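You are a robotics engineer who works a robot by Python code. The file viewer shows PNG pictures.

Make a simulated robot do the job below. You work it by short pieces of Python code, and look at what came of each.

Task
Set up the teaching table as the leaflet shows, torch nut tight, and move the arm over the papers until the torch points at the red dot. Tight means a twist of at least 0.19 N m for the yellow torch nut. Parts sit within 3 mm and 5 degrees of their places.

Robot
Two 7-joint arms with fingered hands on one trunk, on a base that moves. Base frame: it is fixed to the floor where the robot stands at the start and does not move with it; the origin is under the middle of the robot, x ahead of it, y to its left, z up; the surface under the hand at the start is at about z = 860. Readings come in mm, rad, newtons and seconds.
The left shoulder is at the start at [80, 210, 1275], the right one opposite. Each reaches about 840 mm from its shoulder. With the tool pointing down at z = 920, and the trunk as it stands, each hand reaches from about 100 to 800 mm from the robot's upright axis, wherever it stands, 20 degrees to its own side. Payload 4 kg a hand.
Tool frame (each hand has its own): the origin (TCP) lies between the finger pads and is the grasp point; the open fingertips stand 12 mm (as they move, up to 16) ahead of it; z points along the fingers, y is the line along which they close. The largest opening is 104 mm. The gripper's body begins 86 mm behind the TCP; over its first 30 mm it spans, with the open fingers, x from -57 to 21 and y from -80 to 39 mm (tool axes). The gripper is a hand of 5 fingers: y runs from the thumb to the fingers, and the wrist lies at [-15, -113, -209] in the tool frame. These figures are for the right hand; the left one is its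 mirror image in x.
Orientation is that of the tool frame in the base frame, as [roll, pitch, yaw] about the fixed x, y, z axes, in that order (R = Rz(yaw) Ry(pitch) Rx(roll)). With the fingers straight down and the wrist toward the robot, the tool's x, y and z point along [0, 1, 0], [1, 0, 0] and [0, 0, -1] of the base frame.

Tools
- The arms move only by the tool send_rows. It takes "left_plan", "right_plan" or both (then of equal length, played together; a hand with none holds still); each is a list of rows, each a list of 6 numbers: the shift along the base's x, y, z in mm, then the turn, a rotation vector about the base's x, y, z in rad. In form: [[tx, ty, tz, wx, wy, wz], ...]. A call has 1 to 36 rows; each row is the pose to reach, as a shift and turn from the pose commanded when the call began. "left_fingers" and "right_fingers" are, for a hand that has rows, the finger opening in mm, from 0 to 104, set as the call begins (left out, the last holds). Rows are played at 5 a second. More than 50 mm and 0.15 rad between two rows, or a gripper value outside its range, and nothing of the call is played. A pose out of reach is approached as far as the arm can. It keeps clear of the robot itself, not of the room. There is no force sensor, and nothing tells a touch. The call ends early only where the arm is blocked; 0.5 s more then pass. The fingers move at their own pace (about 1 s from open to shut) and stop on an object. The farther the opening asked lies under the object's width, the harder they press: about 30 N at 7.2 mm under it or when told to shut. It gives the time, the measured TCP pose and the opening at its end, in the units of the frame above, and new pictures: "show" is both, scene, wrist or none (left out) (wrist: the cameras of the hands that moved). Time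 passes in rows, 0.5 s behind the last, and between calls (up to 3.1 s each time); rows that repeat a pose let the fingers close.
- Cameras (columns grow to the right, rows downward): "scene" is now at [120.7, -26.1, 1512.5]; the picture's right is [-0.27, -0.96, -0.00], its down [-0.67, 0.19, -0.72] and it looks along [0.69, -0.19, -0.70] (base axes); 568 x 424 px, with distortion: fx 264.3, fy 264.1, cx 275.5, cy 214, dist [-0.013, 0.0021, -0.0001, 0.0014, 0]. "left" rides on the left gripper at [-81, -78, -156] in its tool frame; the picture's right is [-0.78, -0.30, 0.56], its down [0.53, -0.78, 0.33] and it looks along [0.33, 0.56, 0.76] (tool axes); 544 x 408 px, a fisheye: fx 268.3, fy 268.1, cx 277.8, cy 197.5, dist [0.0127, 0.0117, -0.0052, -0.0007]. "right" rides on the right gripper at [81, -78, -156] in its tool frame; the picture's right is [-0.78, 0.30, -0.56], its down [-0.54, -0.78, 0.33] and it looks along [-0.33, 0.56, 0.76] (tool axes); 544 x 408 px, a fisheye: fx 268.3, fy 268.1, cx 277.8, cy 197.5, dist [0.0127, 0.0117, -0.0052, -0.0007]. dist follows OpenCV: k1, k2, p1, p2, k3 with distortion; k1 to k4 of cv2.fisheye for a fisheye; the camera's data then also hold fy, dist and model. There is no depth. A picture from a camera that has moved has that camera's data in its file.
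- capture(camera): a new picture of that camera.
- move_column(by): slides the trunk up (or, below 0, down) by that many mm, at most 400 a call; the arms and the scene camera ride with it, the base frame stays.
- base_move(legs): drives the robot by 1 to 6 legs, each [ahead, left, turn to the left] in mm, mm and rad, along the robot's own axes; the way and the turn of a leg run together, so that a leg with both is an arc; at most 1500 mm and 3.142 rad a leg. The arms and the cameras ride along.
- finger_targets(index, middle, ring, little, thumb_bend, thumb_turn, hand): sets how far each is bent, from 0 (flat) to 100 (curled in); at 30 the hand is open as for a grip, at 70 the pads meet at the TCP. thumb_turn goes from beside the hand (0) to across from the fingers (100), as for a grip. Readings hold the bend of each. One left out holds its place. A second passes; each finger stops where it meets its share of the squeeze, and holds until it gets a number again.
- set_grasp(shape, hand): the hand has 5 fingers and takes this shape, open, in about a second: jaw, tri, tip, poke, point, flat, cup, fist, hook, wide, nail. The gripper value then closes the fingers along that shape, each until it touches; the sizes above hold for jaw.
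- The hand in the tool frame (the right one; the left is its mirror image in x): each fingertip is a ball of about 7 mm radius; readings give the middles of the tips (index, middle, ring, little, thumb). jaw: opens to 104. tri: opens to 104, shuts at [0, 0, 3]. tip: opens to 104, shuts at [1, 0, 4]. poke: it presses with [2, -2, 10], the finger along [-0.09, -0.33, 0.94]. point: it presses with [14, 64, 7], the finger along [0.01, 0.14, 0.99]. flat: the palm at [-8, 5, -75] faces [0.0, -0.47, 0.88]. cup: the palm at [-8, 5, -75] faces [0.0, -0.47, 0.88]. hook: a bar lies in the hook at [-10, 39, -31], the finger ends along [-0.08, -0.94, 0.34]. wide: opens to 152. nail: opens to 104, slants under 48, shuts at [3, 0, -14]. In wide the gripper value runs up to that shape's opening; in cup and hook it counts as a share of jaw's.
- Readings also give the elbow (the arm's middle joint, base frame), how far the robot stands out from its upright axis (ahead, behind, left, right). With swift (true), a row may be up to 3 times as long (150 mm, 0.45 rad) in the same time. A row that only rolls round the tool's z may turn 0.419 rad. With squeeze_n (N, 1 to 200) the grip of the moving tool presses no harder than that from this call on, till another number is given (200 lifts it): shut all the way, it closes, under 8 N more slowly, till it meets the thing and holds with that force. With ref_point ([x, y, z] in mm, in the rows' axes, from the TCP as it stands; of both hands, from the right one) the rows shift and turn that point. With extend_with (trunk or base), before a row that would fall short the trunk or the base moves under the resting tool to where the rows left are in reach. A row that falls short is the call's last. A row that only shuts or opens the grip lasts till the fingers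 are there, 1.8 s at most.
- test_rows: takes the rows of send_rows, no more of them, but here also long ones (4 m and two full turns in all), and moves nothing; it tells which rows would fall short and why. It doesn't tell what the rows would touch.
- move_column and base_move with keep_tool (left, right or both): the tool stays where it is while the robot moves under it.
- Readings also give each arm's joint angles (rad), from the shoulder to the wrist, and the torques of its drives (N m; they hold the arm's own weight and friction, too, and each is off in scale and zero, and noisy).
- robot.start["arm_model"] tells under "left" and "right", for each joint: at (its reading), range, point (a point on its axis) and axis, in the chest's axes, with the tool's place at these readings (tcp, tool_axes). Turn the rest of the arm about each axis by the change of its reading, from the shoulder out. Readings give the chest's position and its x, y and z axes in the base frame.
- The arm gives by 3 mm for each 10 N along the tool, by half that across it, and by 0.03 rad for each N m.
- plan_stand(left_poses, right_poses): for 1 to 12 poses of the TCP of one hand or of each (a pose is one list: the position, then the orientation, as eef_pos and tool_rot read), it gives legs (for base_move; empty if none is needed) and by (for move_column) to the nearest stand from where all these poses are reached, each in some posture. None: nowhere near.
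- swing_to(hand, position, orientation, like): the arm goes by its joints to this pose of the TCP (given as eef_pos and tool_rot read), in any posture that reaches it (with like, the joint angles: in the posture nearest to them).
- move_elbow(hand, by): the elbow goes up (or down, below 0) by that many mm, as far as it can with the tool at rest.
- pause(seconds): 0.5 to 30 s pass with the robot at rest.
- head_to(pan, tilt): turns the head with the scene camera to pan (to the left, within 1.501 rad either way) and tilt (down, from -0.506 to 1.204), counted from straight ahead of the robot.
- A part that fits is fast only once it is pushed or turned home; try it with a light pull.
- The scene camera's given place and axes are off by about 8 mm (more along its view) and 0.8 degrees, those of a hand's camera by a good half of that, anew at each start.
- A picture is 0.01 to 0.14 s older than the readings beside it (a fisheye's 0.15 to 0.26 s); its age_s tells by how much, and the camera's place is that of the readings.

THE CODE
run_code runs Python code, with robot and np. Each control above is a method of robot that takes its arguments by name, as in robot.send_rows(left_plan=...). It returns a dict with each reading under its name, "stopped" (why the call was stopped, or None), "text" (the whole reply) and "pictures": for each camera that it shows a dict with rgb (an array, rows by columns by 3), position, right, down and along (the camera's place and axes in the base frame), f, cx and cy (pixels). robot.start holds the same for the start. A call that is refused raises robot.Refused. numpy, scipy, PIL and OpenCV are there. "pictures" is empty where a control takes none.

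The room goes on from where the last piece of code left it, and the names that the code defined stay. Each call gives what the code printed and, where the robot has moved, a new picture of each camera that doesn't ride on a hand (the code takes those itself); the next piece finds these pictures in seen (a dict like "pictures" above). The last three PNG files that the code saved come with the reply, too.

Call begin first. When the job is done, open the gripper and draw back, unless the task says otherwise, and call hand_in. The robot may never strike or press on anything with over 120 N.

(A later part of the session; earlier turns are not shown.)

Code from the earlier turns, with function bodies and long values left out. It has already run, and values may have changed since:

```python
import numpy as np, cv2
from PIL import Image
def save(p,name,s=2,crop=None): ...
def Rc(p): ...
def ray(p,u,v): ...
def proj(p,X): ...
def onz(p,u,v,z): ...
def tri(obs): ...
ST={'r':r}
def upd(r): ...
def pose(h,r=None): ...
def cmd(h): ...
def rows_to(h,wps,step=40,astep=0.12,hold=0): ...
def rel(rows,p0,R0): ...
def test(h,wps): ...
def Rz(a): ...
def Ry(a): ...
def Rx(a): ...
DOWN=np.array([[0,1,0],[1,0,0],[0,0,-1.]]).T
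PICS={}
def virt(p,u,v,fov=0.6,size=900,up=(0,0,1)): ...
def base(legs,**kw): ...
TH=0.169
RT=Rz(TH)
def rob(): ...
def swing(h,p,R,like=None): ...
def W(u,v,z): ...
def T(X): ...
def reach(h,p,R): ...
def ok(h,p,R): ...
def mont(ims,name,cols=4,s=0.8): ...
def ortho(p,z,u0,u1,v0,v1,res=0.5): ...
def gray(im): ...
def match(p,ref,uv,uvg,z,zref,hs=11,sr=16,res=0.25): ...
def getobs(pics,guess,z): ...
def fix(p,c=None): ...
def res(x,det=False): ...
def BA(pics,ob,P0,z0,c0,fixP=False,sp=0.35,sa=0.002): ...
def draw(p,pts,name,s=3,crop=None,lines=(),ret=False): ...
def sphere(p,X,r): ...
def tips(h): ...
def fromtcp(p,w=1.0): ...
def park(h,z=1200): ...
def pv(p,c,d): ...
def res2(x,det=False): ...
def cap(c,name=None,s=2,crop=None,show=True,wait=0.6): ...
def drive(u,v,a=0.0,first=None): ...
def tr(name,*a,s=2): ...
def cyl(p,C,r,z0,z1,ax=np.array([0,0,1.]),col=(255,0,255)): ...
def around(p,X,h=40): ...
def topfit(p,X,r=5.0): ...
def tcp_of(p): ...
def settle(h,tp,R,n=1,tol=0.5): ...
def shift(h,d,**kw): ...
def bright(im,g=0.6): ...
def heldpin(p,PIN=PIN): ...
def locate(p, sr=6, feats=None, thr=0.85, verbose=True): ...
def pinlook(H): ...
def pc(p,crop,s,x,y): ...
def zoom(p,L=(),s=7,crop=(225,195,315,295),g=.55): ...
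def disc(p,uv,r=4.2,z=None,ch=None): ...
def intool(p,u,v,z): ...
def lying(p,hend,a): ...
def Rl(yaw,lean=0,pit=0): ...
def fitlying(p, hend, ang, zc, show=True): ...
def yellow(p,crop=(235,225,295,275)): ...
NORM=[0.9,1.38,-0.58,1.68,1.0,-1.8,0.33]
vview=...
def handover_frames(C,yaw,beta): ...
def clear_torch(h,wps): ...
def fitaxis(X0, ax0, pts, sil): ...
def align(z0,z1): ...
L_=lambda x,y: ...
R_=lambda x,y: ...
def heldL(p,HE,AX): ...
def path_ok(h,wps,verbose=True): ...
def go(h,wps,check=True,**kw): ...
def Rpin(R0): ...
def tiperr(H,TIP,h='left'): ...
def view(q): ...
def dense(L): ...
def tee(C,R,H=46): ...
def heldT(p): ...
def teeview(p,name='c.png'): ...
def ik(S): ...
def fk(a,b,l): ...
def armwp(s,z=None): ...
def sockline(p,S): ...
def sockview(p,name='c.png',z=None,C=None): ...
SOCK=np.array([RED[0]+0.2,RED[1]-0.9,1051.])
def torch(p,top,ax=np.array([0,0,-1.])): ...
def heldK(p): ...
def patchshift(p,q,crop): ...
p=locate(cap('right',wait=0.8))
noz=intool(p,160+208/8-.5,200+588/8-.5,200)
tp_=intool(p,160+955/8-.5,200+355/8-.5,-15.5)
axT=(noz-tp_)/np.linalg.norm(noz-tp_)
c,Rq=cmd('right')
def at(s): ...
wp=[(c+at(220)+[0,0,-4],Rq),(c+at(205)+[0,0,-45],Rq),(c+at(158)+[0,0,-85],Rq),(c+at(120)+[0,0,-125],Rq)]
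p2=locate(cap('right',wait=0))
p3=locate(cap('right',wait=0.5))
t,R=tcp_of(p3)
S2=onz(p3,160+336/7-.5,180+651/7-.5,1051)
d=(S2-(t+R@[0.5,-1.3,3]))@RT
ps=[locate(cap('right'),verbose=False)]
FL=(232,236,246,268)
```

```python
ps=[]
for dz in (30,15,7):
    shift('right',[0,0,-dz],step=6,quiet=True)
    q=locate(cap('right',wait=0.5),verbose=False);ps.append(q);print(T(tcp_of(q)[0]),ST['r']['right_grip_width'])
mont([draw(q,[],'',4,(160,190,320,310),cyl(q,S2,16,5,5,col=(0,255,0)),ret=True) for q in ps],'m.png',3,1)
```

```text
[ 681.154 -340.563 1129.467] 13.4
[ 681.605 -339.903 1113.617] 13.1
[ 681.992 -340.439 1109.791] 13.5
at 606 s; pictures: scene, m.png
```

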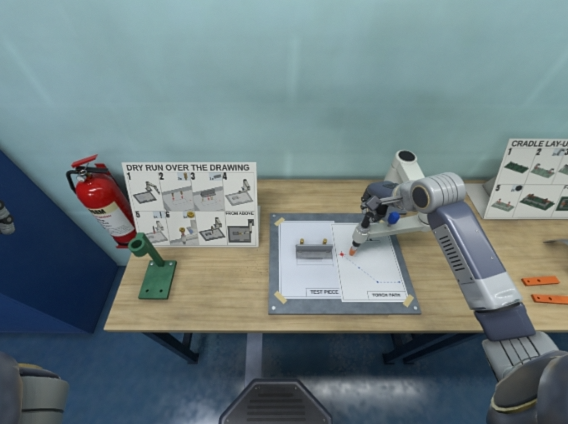

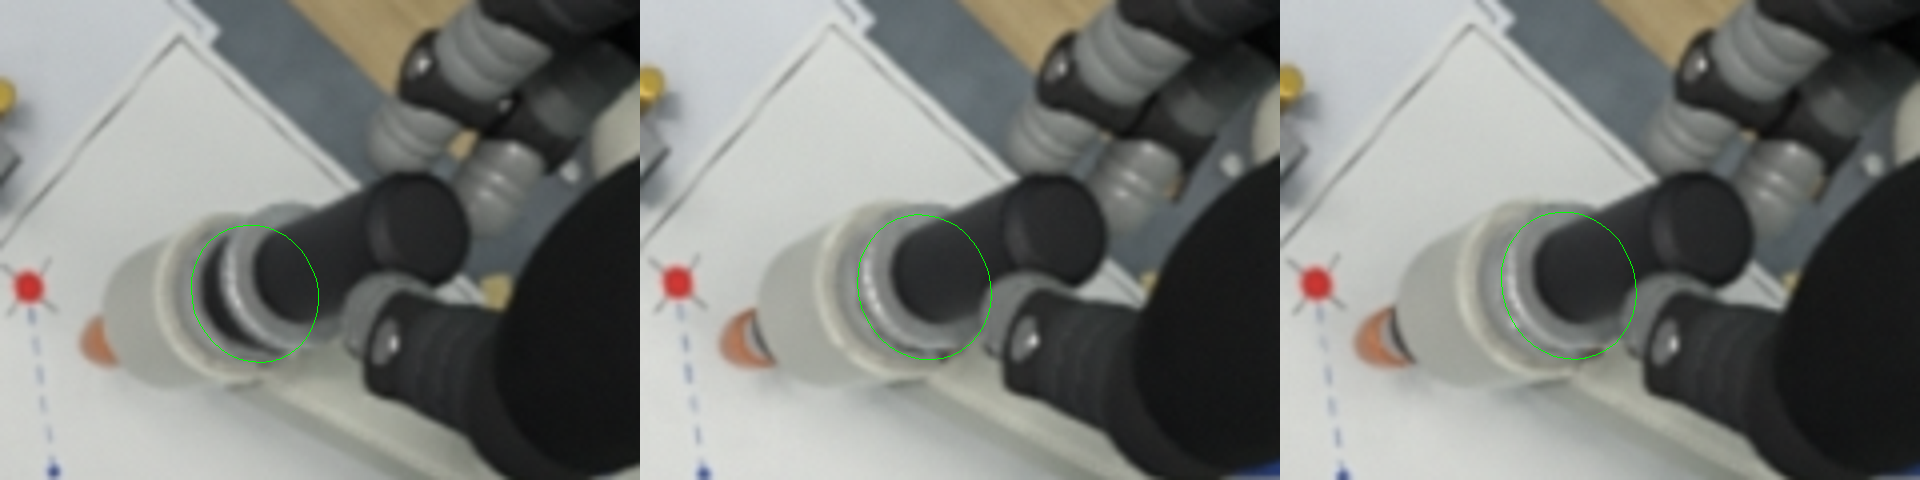

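```python
go('right',(None,None),fing=44,hold=5)
shift('right',[0,0,30],step=10)
go('right',[(W(600,-330,1140),Rl(0.2)),(W(570,-400,1010),Rl(0.2,0,-0.5))],step=25)
s0=locate(cap('right'));save(s0,'w.png',2)
go('right',[(W(570,-330,1030),Rl(-0.7,0,-0.3))],step=25)
s1=locate(cap('right'));save(s1,'w2.png',2)
top=S2+[0,0,57.5]
mont([vview(q,S2-[0,0,60],140,900,torch(q,top)) for q in (s0,s1)],'m.png',2,1)
```

```text
right at [ 679.726 -338.044 1107.3  ] err [-1.635  3.38   0.3  ] [-0.     0.002 -0.002] grip 44.8 elb [ 302. -468. 1216.] t 608.7
right at [ 680.382 -338.358 1138.1  ] err [-0.979  3.065  1.1  ] [-0.     0.002 -0.002] grip 44.8 elb [ 315. -476. 1228.] t 609.8
right at [ 569.265 -398.019 1009.6  ] err [-0.735  1.981 -0.4  ] [0.002 0.003 0.003] grip 44.8 elb [ 196. -214. 1157.] t 613.0
locate ['red', 'b1', 'b2'] d [-0.863  0.504 -0.541] [-0.001  0.001  0.001] res 0.2
right at [ 570.077 -327.856 1033.1  ] err [0.077 2.144 3.1  ] [-0.006  0.003  0.002] grip 44.8 elb [ 267.  -18. 1340.] t 615.8
locate ['red', 'b1', 'b2'] d [-1.669  0.946 -0.073] [ 0.  0. -0.] res 0.03
at 616 s; pictures: scene, w.png, w2.png, m.png
```

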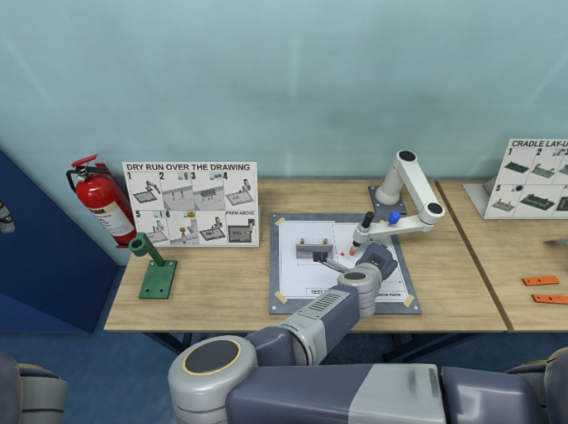

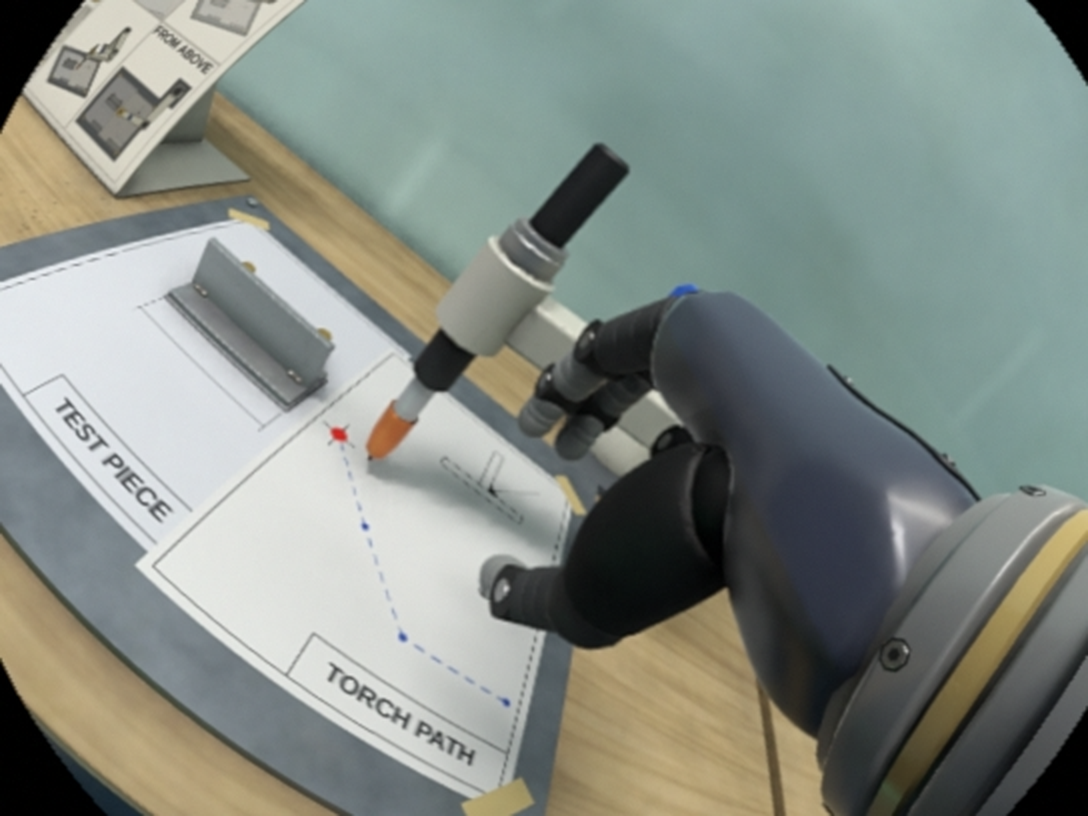

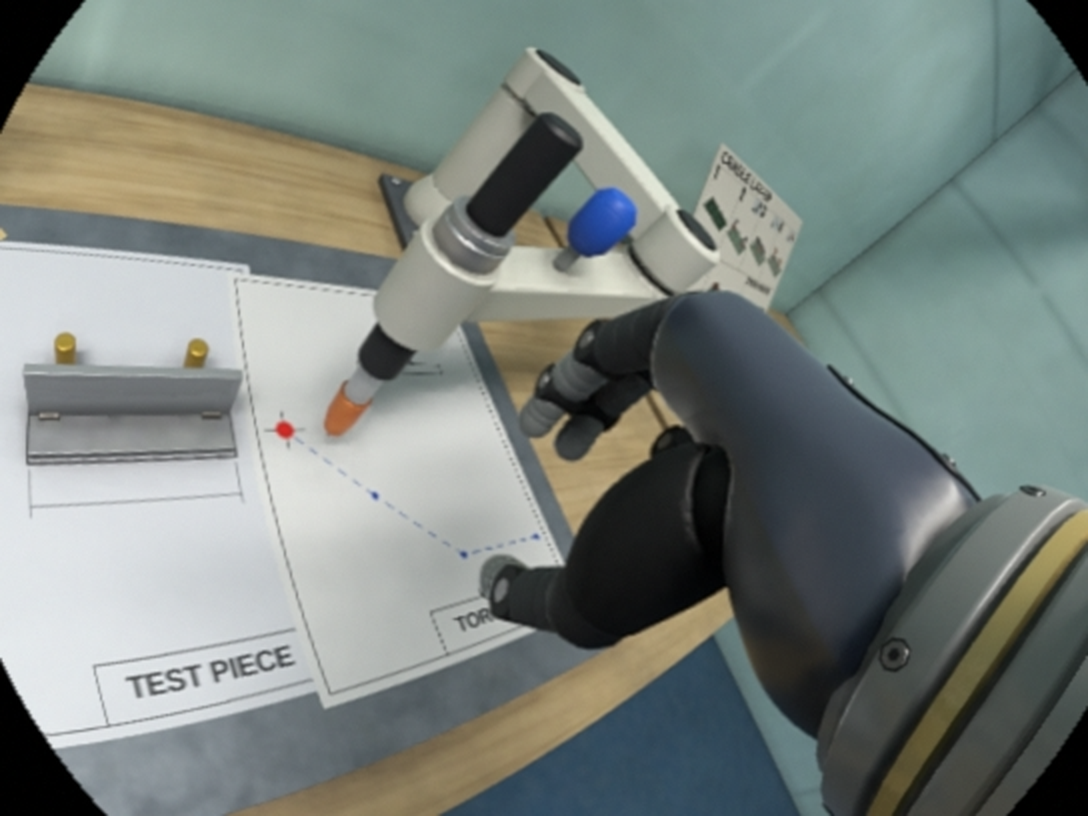

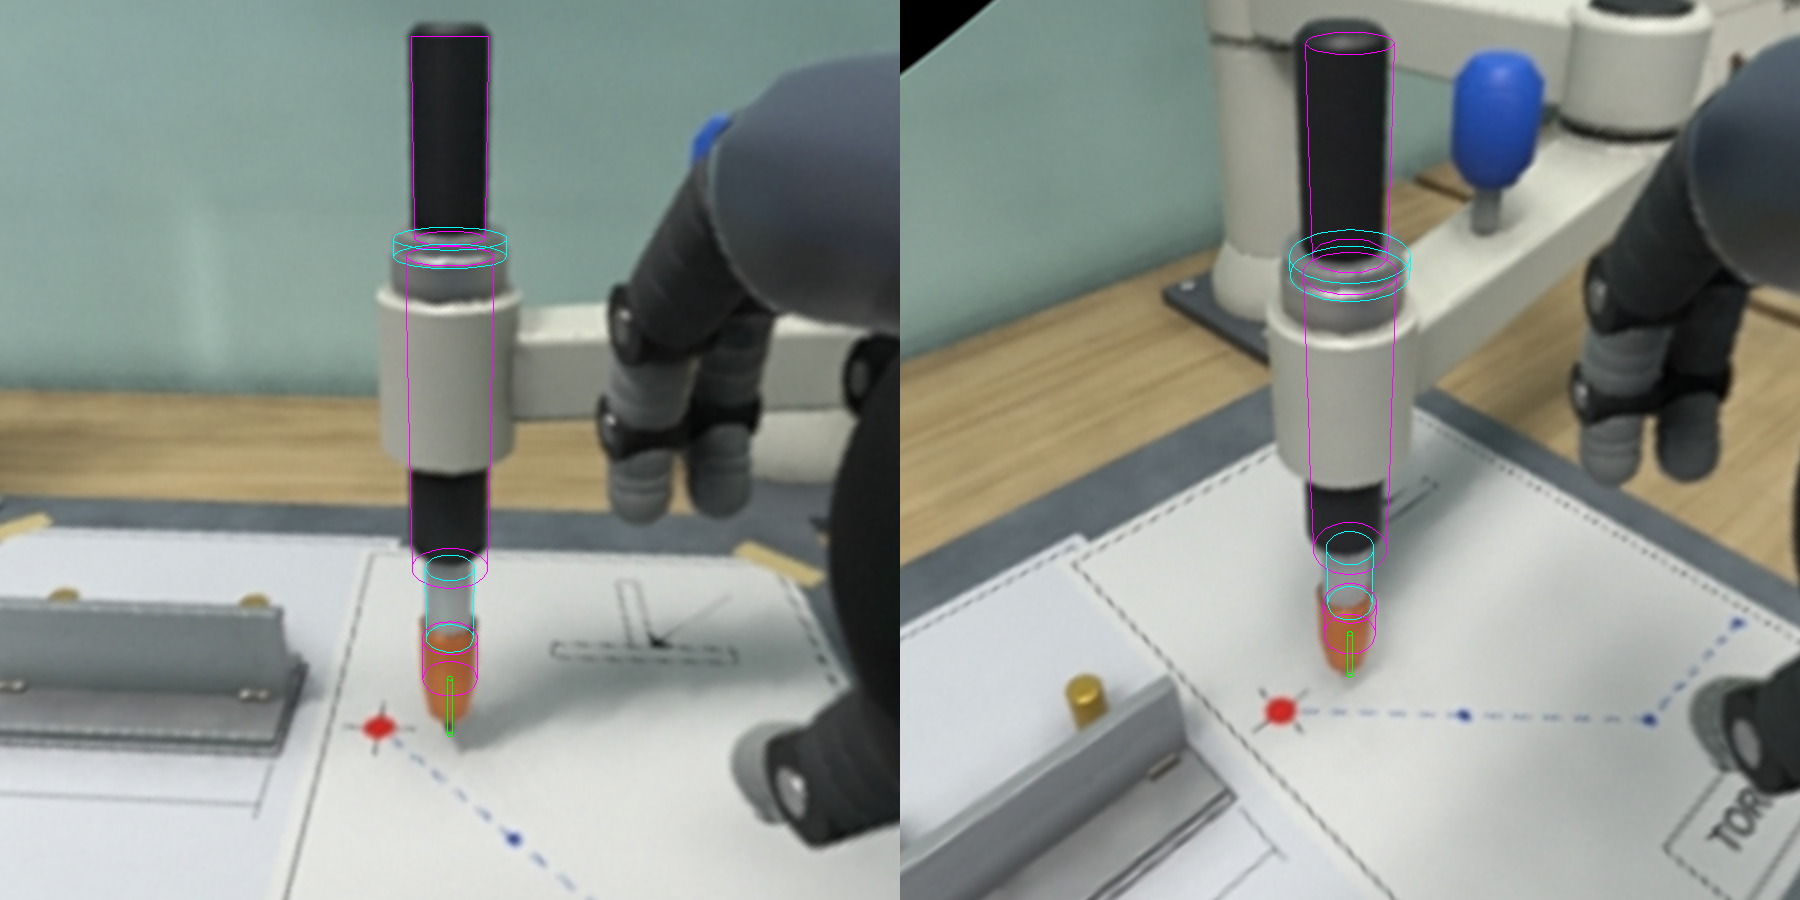

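```python
import inspect
print(rob())
r=ST['r']
print(r['text'][:2500])
```

```text
(array([ 246.9, -610.4,    0. ]), array([[ 0.987, -0.163,  0.   ],
       [ 0.163,  0.987,  0.   ],
       [ 0.   ,  0.   ,  1.   ]]))
time: 616.4
left_eef_pos: [476.6, -166.7, 1369.5]
left_tool_rot: [3.139, 0.001, 1.739]
left_grip_width: 29.7
left_shape: tri
left_bend: [58.0, 59.0, 95.0, 96.0, 59.0, 100.0]
left_fingertips: [[-7.8, 21.9, 4.3], [8.6, 22.1, 4.6], [24.9, -7.5, -55.7], [35.6, -8.0, -62.4], [-0.3, -24.2, 2.7]]
left_joint angles: [1.778, 1.272, -0.681, 2.105, 1.6, -1.845, 0.18]
left_joint torques: [1.0, 9.22, 2.31, -1.2, 0.06, 0.88, -0.12]
left_elbow: [173.9, -134.2, 1343.1]
right_eef_pos: [711.2, -778.3, 1032.9]
right_tool_rot: [2.84, 0.006, 1.044]
right_grip_width: 44.8
right_shape: tri
right_bend: [53.0, 53.0, 95.0, 96.0, 52.0, 100.0]
right_fingertips: [[8.9, 29.2, 3.5], [-9.0, 30.5, 4.5], [-24.7, -6.7, -54.6], [-36.5, -8.4, -61.7], [-0.1, -29.8, 3.3]]
right_joint angles: [1.789, -1.147, -0.799, 1.841, 0.056, -0.169, -1.007]
right_joint torques: [0.39, -7.19, -3.57, 3.74, 0.18, 0.59, -0.07]
right_elbow: [358.0, -527.0, 1338.3]
trunk travel left (down, up): [-823.0, 17.0]
robot x, y, heading: [246.9, -610.4, 0.164]
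stands out: [474.0, 270.0, 544.0, 290.0]
chest position: [248.0, -608.0, 1449.4]
chest axes: [[0.9859, 0.1676, -0.0014], [-0.1676, 0.9859, -0.0017], [0.0011, 0.0019, 1.0]]
head pan, tilt: [-0.002, 0.902]
at 616 s; pictures: none, as the robot has not moved
```

```python
print(NORM, list(PICS.keys()))
p=cap('scene','s0',s=2,wait=0)
```

```text
[0.9, 1.38, -0.58, 1.68, 1.0, -1.8, 0.33] ['a1', 'a2', 'a3', 's2', 's3', 'b1', 'b2', 'b3', 's4', 's5', 's6', 'b4', 'b5', 'v0', 'v1', 'v2', 'htri', 'htip', 'w0', 'x0', 'x1', 'y0', 'z0', 'z1', 'z2', 'z3', 'z4', 'hl', 'hr', 't0', 't1', 'u0', 'u1', 'u2', 'k0', 'k1']
at 616 s; pictures: s0.png
```

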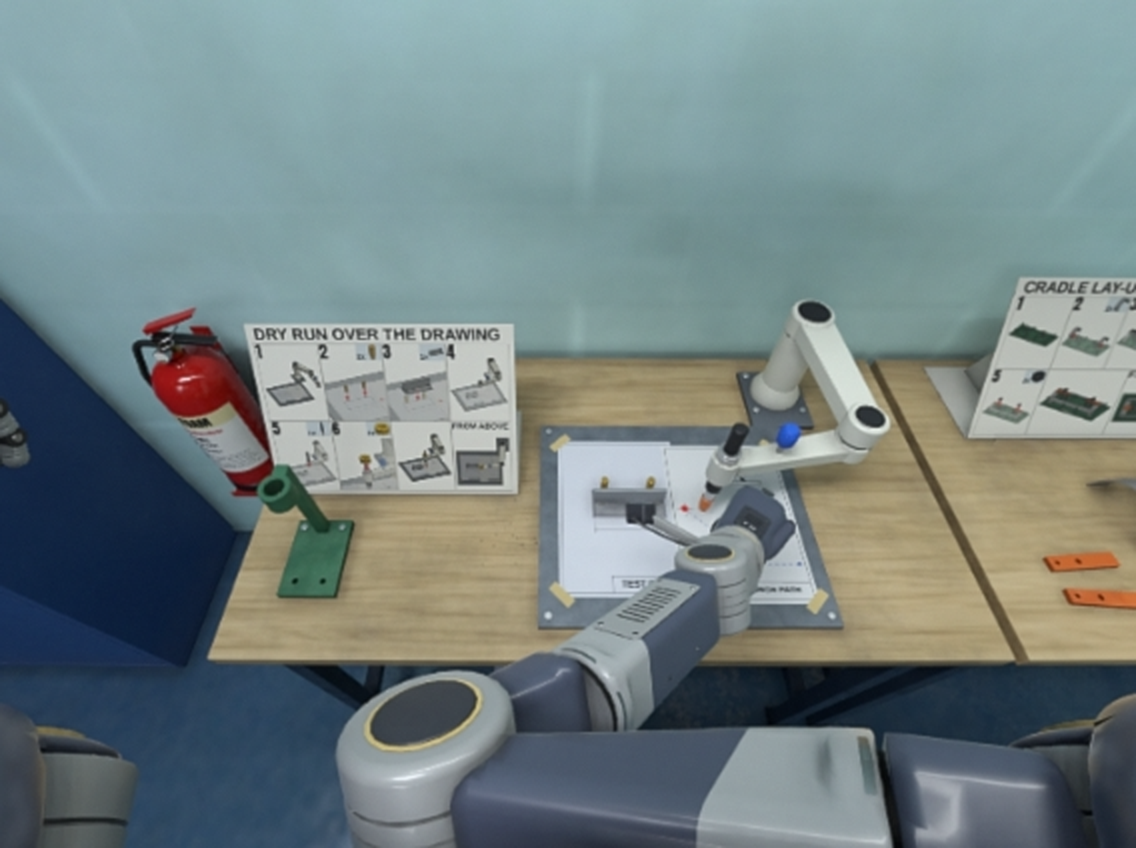

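```python
c,R=cmd('right')
go('right',[(W(540,-328,1060),R),(W(520,-340,1210),R)])
print(ST['r']['right_joint angles'])
o,Rr=rob()
r=swing('right',o+Rr@[330,-380,1330],Rr@DOWN,like=NORM)
p=cap('scene','s0',s=2,wait=0)
```

```text
right at [ 520.094 -337.79  1207.6  ] err [ 0.094  2.21  -2.4  ] [-0.006  0.003  0.005] grip 44.8 elb [ 169.  -32. 1310.] t 618.1
[1.461, -1.073, -1.293, 2.395, -0.998, -0.812, -0.051]
Traceback (most recent call last):
  File "code110", line 5, in <module>
    r=swing('right',o+Rr@[330,-380,1330],Rr@DOWN,like=NORM)
  File "code9", line 8, in swing
    r=upd(robot.swing_to(hand=h,position=list(map(float,p)),orientation=list(map(float,Rot.from_matrix(R).as_euler('xyz'))),**kw))
          ~~~~~~~~~~~~~~^^^^^^^^^^^^^^^^^^^^^^^^^^^^^^^^^^^^^^^^^^^^^^^^^^^^^^^^^^^^^^^^^^^^^^^^^^^^^^^^^^^^^^^^^^^^^^^^^^^^^^^^^
Refused: it found no way there; nothing moved
at 618 s; pictures: scene
```

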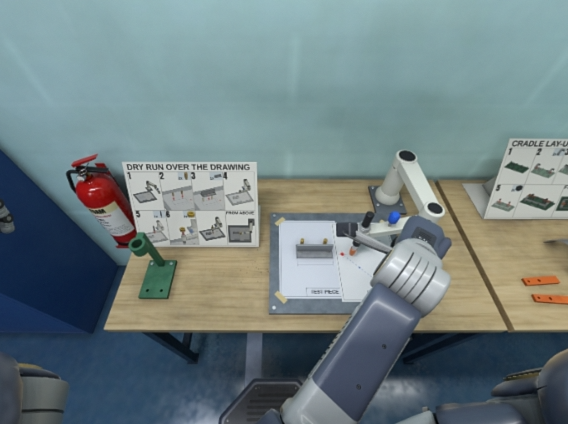

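```python
c,R=cmd('right')
go('right',[(W(560,-470,1260),R)])
print(ST['r']['right_joint angles'])
o,Rr=rob()
for P,Q in [(o+Rr@[330,-380,1330],Rr@DOWN),(o+Rr@[400,-380,1270],Rr@DOWN),(W(560,-470,1260),R)]:
    try:
        r=swing('right',P,Q,like=NORM);break
    except robot.Refused as e: print(e)
```

```text
right at [ 560.597 -467.247 1258.6  ] err [ 0.597  2.753 -1.4  ] [-0.001  0.001  0.004] grip 44.8 elb [ 275. -368. 1161.] t 622.4
[0.827, 0.367, -0.508, 2.279, -0.171, -1.717, 0.326]
right [634.7, -932.3, 1329.1] [1.798, 1.248, -0.916, 2.162, 1.48, -1.656, 0.216] [328.7, -1083.2, 1343.0] t 625.1
at 625 s; pictures: scene
```

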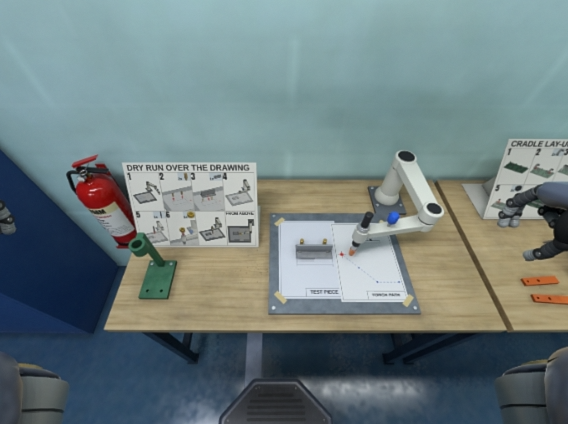

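```python
import pprint
pprint.pprint(robot.start['arm_model'],width=200,compact=True)
print(robot.start['text'][:1800])
r=upd(robot.head_to(pan=0.75,tilt=0.8))
p=cap('scene','g0',s=2,wait=0)
```

```text
{'left': {'at': [-0.56566, 1.33012, 0.44838, 1.39626, -0.65206, -1.89944, -0.16616],
          'axis': [[-0.0029, 0.0013, 1.0], [-0.536, -0.8442, -0.0005], [-0.8206, 0.5208, 0.2352], [-0.397, -0.8156, 0.4209], [-0.5473, -0.1578, -0.8219], [0.1315, -0.9861, 0.1017],
                   [-0.6056, 0.0013, 0.7958]],
          'point': [[76.1, 211.8, 70.0], [76.3, 211.7, 0.0], [150.1, 164.8, -21.1], [314.2, 50.4, -88.0], [352.0, 76.6, -1.5], [463.7, 108.8, 166.2], [506.1, 108.7, 110.5]],
          'range': [[-1.8675, 1.8675], [-1.15192, 2.16421], [-2.56563, 2.56563], [0.03491, 2.56563], [-2.86234, 2.86234], [-2.00713, 2.00713], [-3.00197, 3.00197]],
          'slides': [False, False, False, False, False, False, False],
          'tcp': [578.1, 93.5, -42.5],
          'tool_axes': [[0.0001, 1.0, -0.0015], [1.0, -0.0001, 0.0047], [0.0047, -0.0015, -1.0]]},
 'right': {'at': [0.90373, 1.37951, -0.58311, 1.68128, 1.02521, -1.9696, 0.33074],
           'axis': [[0.0029, -0.0013, -1.0], [-0.7857, -0.6187, -0.0015], [0.6079, -0.7716, -0.1874], [-0.5926, -0.598, 0.5396], [0.4581, 0.3007, 0.8365], [0.2587, -0.9454, 0.1982],
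                    [0.6058, -0.001, -0.7957]],
           'point': [[76.0, -208.2, 70.6], [76.3, -208.3, 0.6], [131.0, -277.8, -16.3], [248.1, -444.1, -72.0], [278.8, -400.4, 10.2], [372.3, -339.1, 180.8], [414.7, -339.1, 125.1]],
           'range': [[-1.8675, 1.8675], [-1.15192, 2.16421], [-2.56563, 2.56563], [0.03491, 2.56563], [-2.86234, 2.86234], [-2.00713, 2.00713], [-3.00197, 3.00197]],
           'slides': [False, False, False, False, False, False, False],
           'tcp': [486.8, -324.4, -27.9],
           'tool_axes': [[-0.0003, 1.0, -0.0015], [1.0, 0.0003, 0.0049], [0.0049, -0.0015, -1.0]]}}
time: 0.0
left_eef_pos: [586.1, 90.2, 1228.9]
left_tool_rot: [-3.14, -0.001, 1.572]
left_grip_width: 104.0
left_shape: jaw
left_bend: [30.0, 30.0, 30.0, 30.0, 30.0, 97.0]
left_fingertips: [[-6.1, 57.6, 3.2], [10.7, 59.2, 3.8], [27.6, 59.6, 0.5], [42.9, 57.6, -18.6], [1.0, -58.8, 2.5]]
left_joint angles: [-0.565, 1.33, 0.449, 1.396, -0.653, -1.899, -0.166]
left_joint torques: [0.5, 14.63, -3.24, 2.03, 0.17, 0.85, -0.17]
left_elbow: [321.4, 51.0, 1185.9]
right_eef_pos: [492.6, -328.0, 1243.2]
right_tool_rot: [-3.14, -0.003, 1.57]
right_grip_width: 103.6
right_shape: jaw
right_bend: [30.0, 30.0, 30.0, 30.0, 30.0, 97.0]
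right_fingertips: [[5.8, 57.8, 2.3], [-10.9, 58.4, 3.6], [-28.2, 59.2, -0.3], [-42.7, 57.1, -18.2], [-0.8, -59.0, 1.8]]
right_joint angles: [0.904, 1.379, -0.583, 1.681, 1.025, -1.97, 0.332]
right_joint torques: [0.54, 13.24, 4.05, 0.33, -0.25, 0.89, -0.08]
right_elbow: [251.8, -447.2, 1201.9]
trunk travel left (down, up): [-650.0, 190.0]
robot x, y, heading: [0.6, 0.0, 0.0]
stands out: [661.0, 270.0, 297.0, 520.0]
chest position: [3.2, -1.8, 1275.0]
chest axes: [[1.0, 0.0, -0.0029], [0.0, 1.0, 0.0013], [0.0029, -0.0013, 1.0]]
head pan, tilt: [-0.272, 0.77]
at 627 s; pictures: scene, g0.png
```

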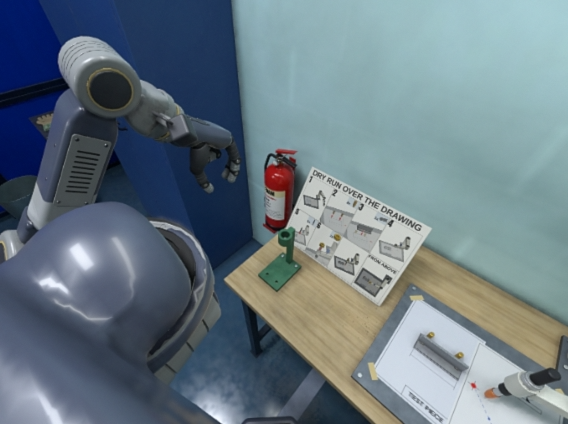

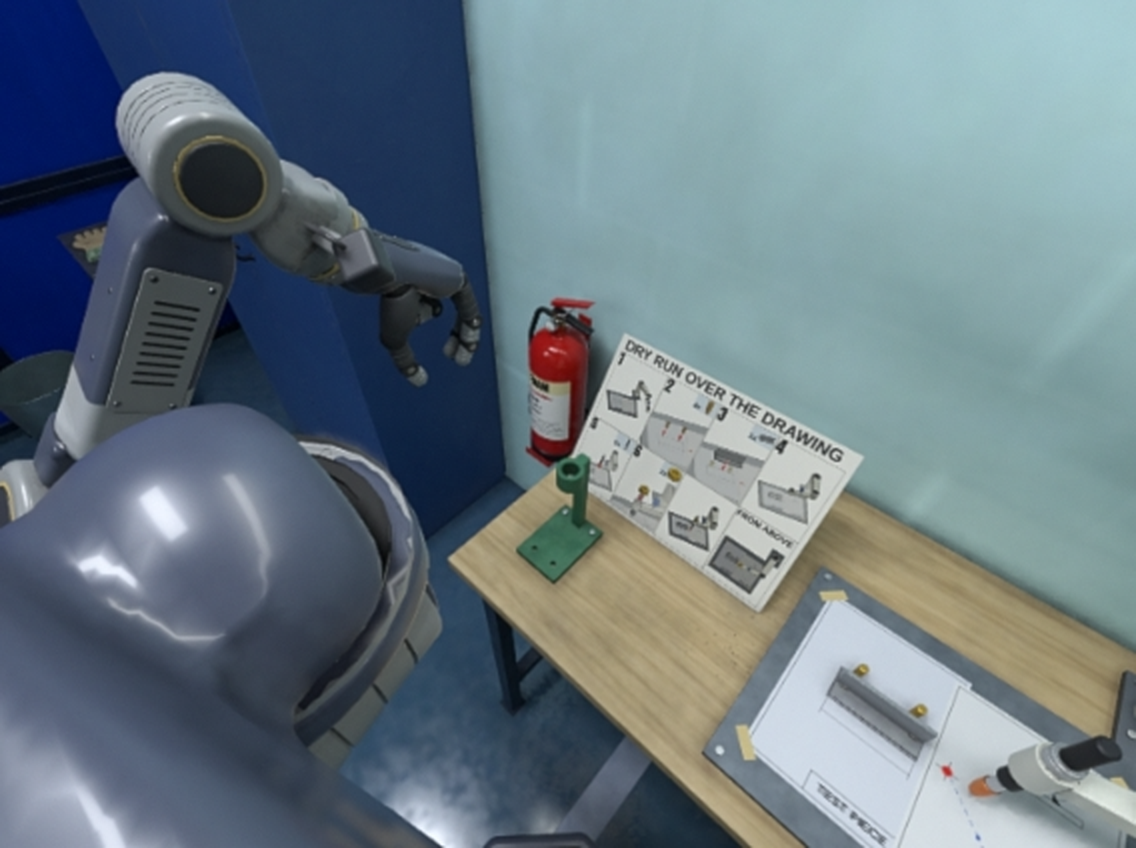

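```python
r=drive(100,420)
r=upd(robot.head_to(pan=0.2,tilt=0.9))
p=cap('scene','g1',s=2,wait=0)
```

```text
base [113.7, -133.6, 0.18] out [394.0, 270.0, 542.0, 541.0] t 630.3
T [ 89.363 408.388   0.   ]
at 632 s; pictures: scene, g1.png
```

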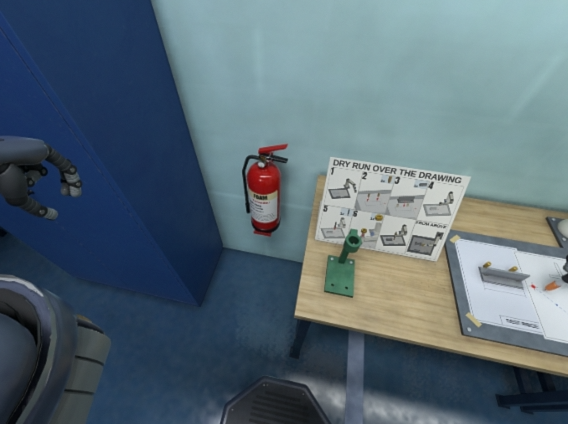

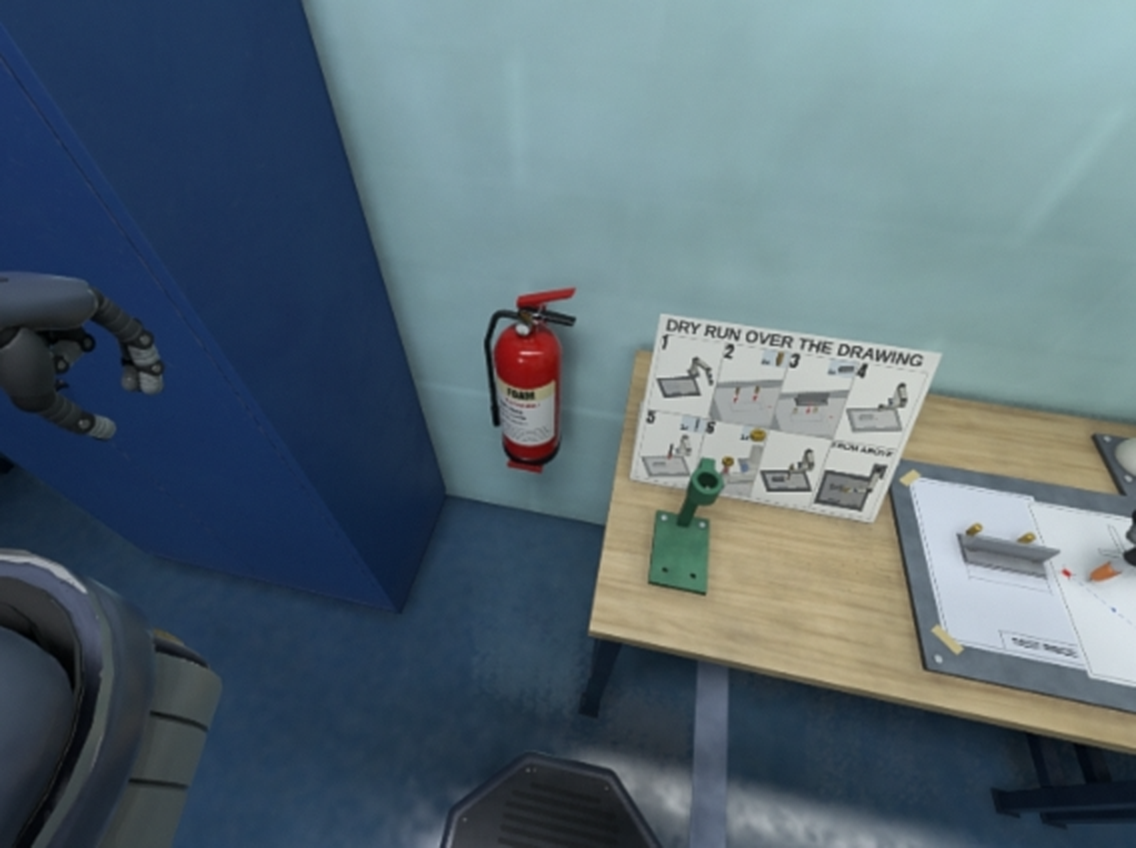

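```python
p=PICS['g1']
for n,(x,y,z) in dict(cabfront=(401,612,0),cabback=(445,495,0),cabl=(152,555,0),wallfloor=(604,526,0),leg=(590,714,0),tabFL=(589,630,859.5),tabBL=(637,351,859.5),leafBL=(631,480,865),leafBR=(873,522,865)).items():
    print(n,T(onz(p,x/2,y/2,z)).round())
o,Rr=rob()
for z in (200,300,400):
    print(z,[((onz(p,x/2,y/2,z)-o)@Rr).round() for x,y in [(528,753),(618,768),(458,801),(657,845),(442,845)]])
print(p['position'],T(p['position']))
q=PICS['g0']
tr('ext handle tip',(p,574,290),(q,593,304))
tr('ext gauge',(p,523,329),(q,548,334))
tr('leaf TL',(p,661,314),(q,627,334))
tr('leaf TR',(p,941,353),(q,863,457))
tr('ext bottom',(p,526,468),(q,540,460))
```

```text
cabfront [ 672. 1016.    0.]
cabback [1113. 1022.    0.]
cabl [ 672. 1928.    0.]
wallfloor [1110.  431.    0.]
leg [513. 381.   0.]
tabFL [467. 425. 860.]
tabBL [1092.  422.  860.]
leafBL [746. 395. 865.]
leafBR [747. -22. 865.]
200 [array([273., 107., 200.]), array([ 286., -109.,  200.]), array([148., 243., 200.]), array([ 159., -210.,  200.]), array([ 64., 254., 200.])]
300 [array([262., 101., 300.]), array([ 274., -100.,  300.]), array([145., 228., 300.]), array([ 156., -195.,  300.]), array([ 67., 238., 300.])]
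400 [array([252.,  95., 400.]), array([263., -91., 400.]), array([143., 213., 400.]), array([ 153., -179.,  400.]), array([ 71., 222., 400.])]
[ 224.4  -95.1 1676.7] [ 204.961  427.72  1676.7  ]
ext handle tip [ 982.062  553.235 1084.983] 0.2
ext gauge [947.091 643.277 994.835] 2.5
leaf TL [ 882.473  397.413 1137.993] 0.0
leaf TR [ 878.933  -12.935 1137.334] 0.6
ext bottom [909.461 643.909 587.031] 0.5
at 632 s; pictures: none, as the robot has not moved
```

```python
r=drive(100,690)
r=base([[0,0,-1.2]])
print(T(rob()[0]),T(r['left_elbow']),T(r['left_eef_pos']),T(r['right_elbow']),T(r['right_eef_pos']))
r=drive(330,705,a=ST['r']['robot x, y, heading'][2]-TH)
print(T(rob()[0]),T(r['left_elbow']),T(r['left_eef_pos']),T(r['right_elbow']),T(r['right_eef_pos']))
r=upd(robot.head_to(pan=0.6,tilt=0.9))
p=cap('scene','g2',s=2,wait=0)
```

```text
base [82.7, 146.4, 0.177] out [394.0, 270.0, 543.0, 540.0] t 634.3
T [105.899 689.613   0.   ]
base [82.9, 148.4, -1.039] out [394.0, 270.0, 541.0, 542.0] t 637.6
[106.433 691.551   0.   ] [ 559.283  856.229 1342.2  ] [ 583.238  553.689 1371.   ] [-345.315  518.467 1341.1  ] [-134.987  248.139 1330.   ]
base [295.9, 201.5, -1.039] out [392.0, 270.0, 536.0, 546.0] t 639.5
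T [325.33  708.068   0.   ]
[325.33  708.068   0.   ] [ 778.3    869.885 1345.7  ] [ 798.305  566.194 1372.   ] [-123.839  534.646 1343.7  ] [  79.787  261.303 1329.   ]
at 641 s; pictures: scene, g2.png
```

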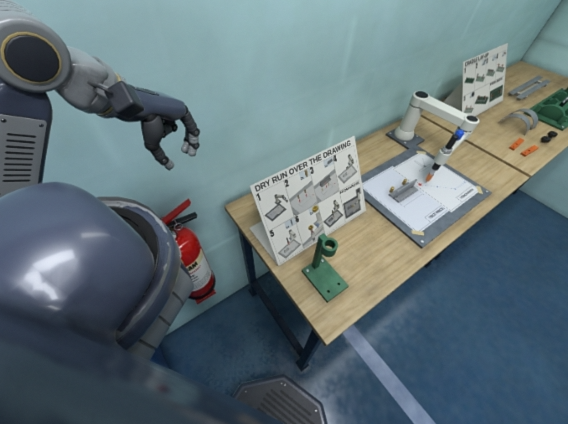

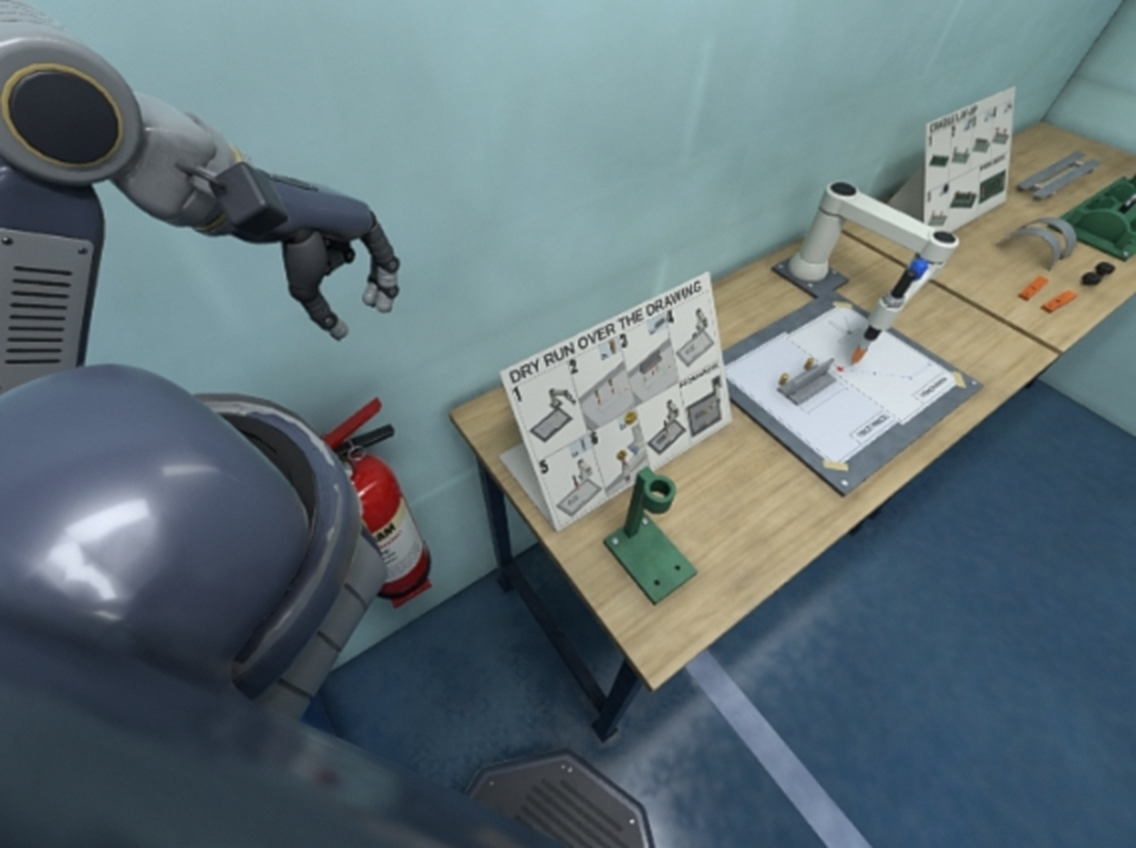

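```python
r=drive(445,712,a=ST['r']['robot x, y, heading'][2]-TH)
print(T(rob()[0]),T(r['left_elbow']),T(r['left_eef_pos']))
go('left',(W(950,450,1290),Rl(-np.pi/2)))
print(ST['r']['left_joint angles'])
p=cap('left','n0',s=2)
```

```text
base [409.9, 221.4, -1.037] out [395.0, 270.0, 545.0, 538.0] t 642.6
T [441.053 708.51    0.   ]
[441.053 708.51    0.   ] [ 899.536  871.72  1346.   ] [ 926.21   570.847 1367.7  ]
left at [ 945.598  448.442 1291.6  ] err [-4.402 -1.558  1.6  ] [-0.003 -0.007 -0.001] grip 29.7 elb [ 919.  794. 1310.] t 644.5
[1.471, 1.126, -0.956, 1.852, 1.365, -1.602, -0.199]
at 645 s; pictures: scene, n0.png
```

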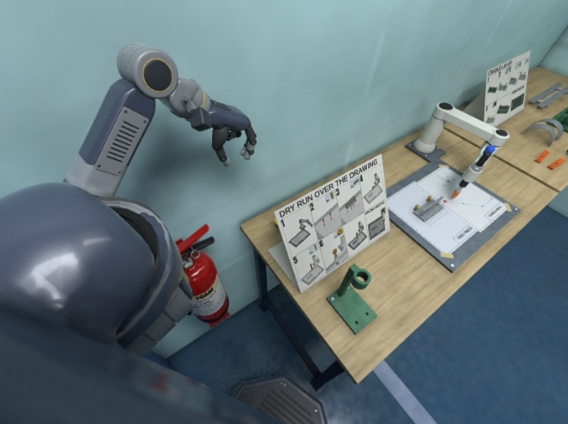

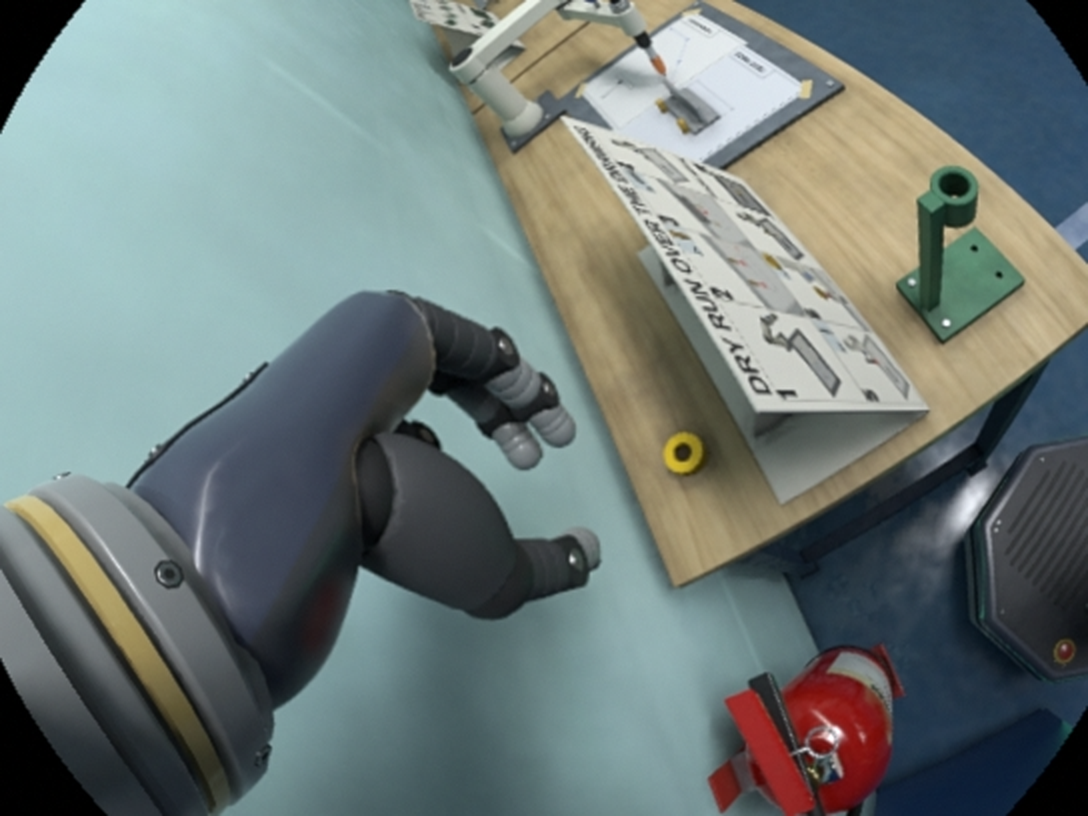

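```python
p=PICS['n0']
for n,(x,y,z) in dict(nut=(683,452,880),tabBL=(677,588,859.5),footBL=(783,503,862),footBR=(639,255,862),leafBL=(929,409,865)).items():
    print(n,T(onz(p,x/2-.25,y/2-.25,z)).round())
go('left',(W(985,370,1200),Rl(-np.pi/2)))
print(ST['r']['left_joint angles'])
q=cap('left','n1',s=2)
```

```text
nut [988. 288. 880.]
tabBL [1067.  423.  860.]
footBL [916. 395. 862.]
footBR [915. -18. 862.]
leafBL [728. 395. 865.]
left at [ 979.525  370.222 1202.4  ] err [-5.475  0.222  2.4  ] [-0.001 -0.007 -0.003] grip 29.7 elb [ 915.  747. 1283.] t 646.5
[1.288, 1.021, -1.093, 1.571, 1.173, -1.356, -0.328]
at 647 s; pictures: scene, n1.png
```

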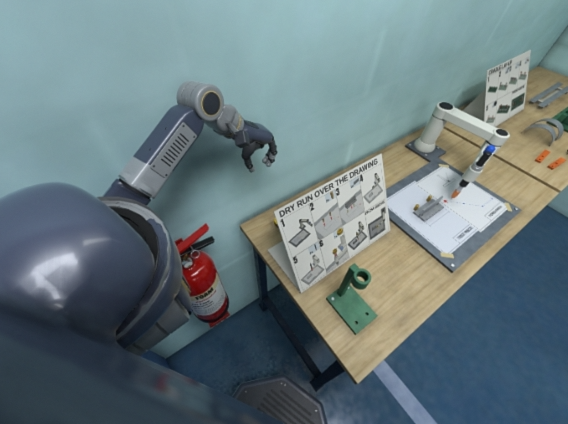

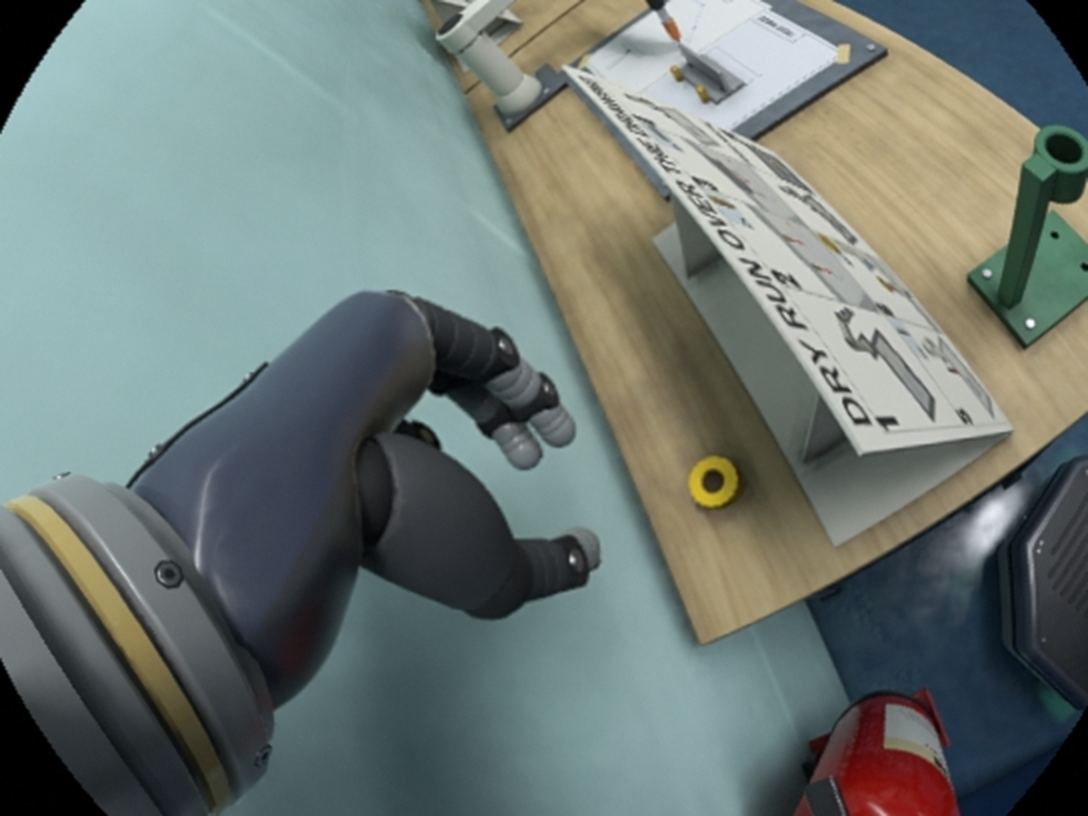

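```python
p=PICS['n0'];q=PICS['n1']
tr('nut',(p,683,452),(q,713,481))
tr('leafTL',(p,757,412),(q,860,454))
tr('leafTR',(p,562,116),(q,563,66))
tr('footBL',(p,783,503),(q,836,546))
tr('tabBL',(p,677,588),(q,701,644))
print('rib foot',T(onz(q,804/2,461/2,862)),'far rib',T(onz(q,687/2,277/2,862)))
X=T(onz(q,804/2,461/2,862))
def onv(p,x,y,v):
    d=ray(p,x,y)@RT;o=T(p['position']);return o+d*(v-o[1])/d[1]
print(onv(q,818/2,395/2,X[1]),onv(q,675/2,205/2,T(onz(q,687/2,277/2,862))[1]))
print('wall floor',T(onz(q,806/2,600/2,0)),T(onz(q,850/2,700/2,0)))
for z in(1100,1000,940,872):
    print(z,reach('left',W(988,288,z),Rl(-1.62)))
Image.fromarray(vview(q,W(988,288,875),50,700)).save('a.png')
```

```text
nut [988.982 286.926 877.03 ] 0.0
leafTL [ 879.085  395.022 1123.498] 0.2
leafTR [ 874.644  -25.593 1120.957] 0.2
footBL [917.178 394.405 858.085] 0.2
tabBL [1078.416  417.139  828.933] 0.3
rib foot [905.835 312.368 862.   ] far rib [906.899  59.162 862.   ]
[871.085 312.368 989.956] [872.621  59.162 968.123]
wall floor [1074.939  384.526    0.   ] [1077.58   654.995    0.   ]
1100 every row is in reach
1000 every row is in reach
940 every row is in reach
872 every row is in reach
at 647 s; pictures: scene, a.png
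```

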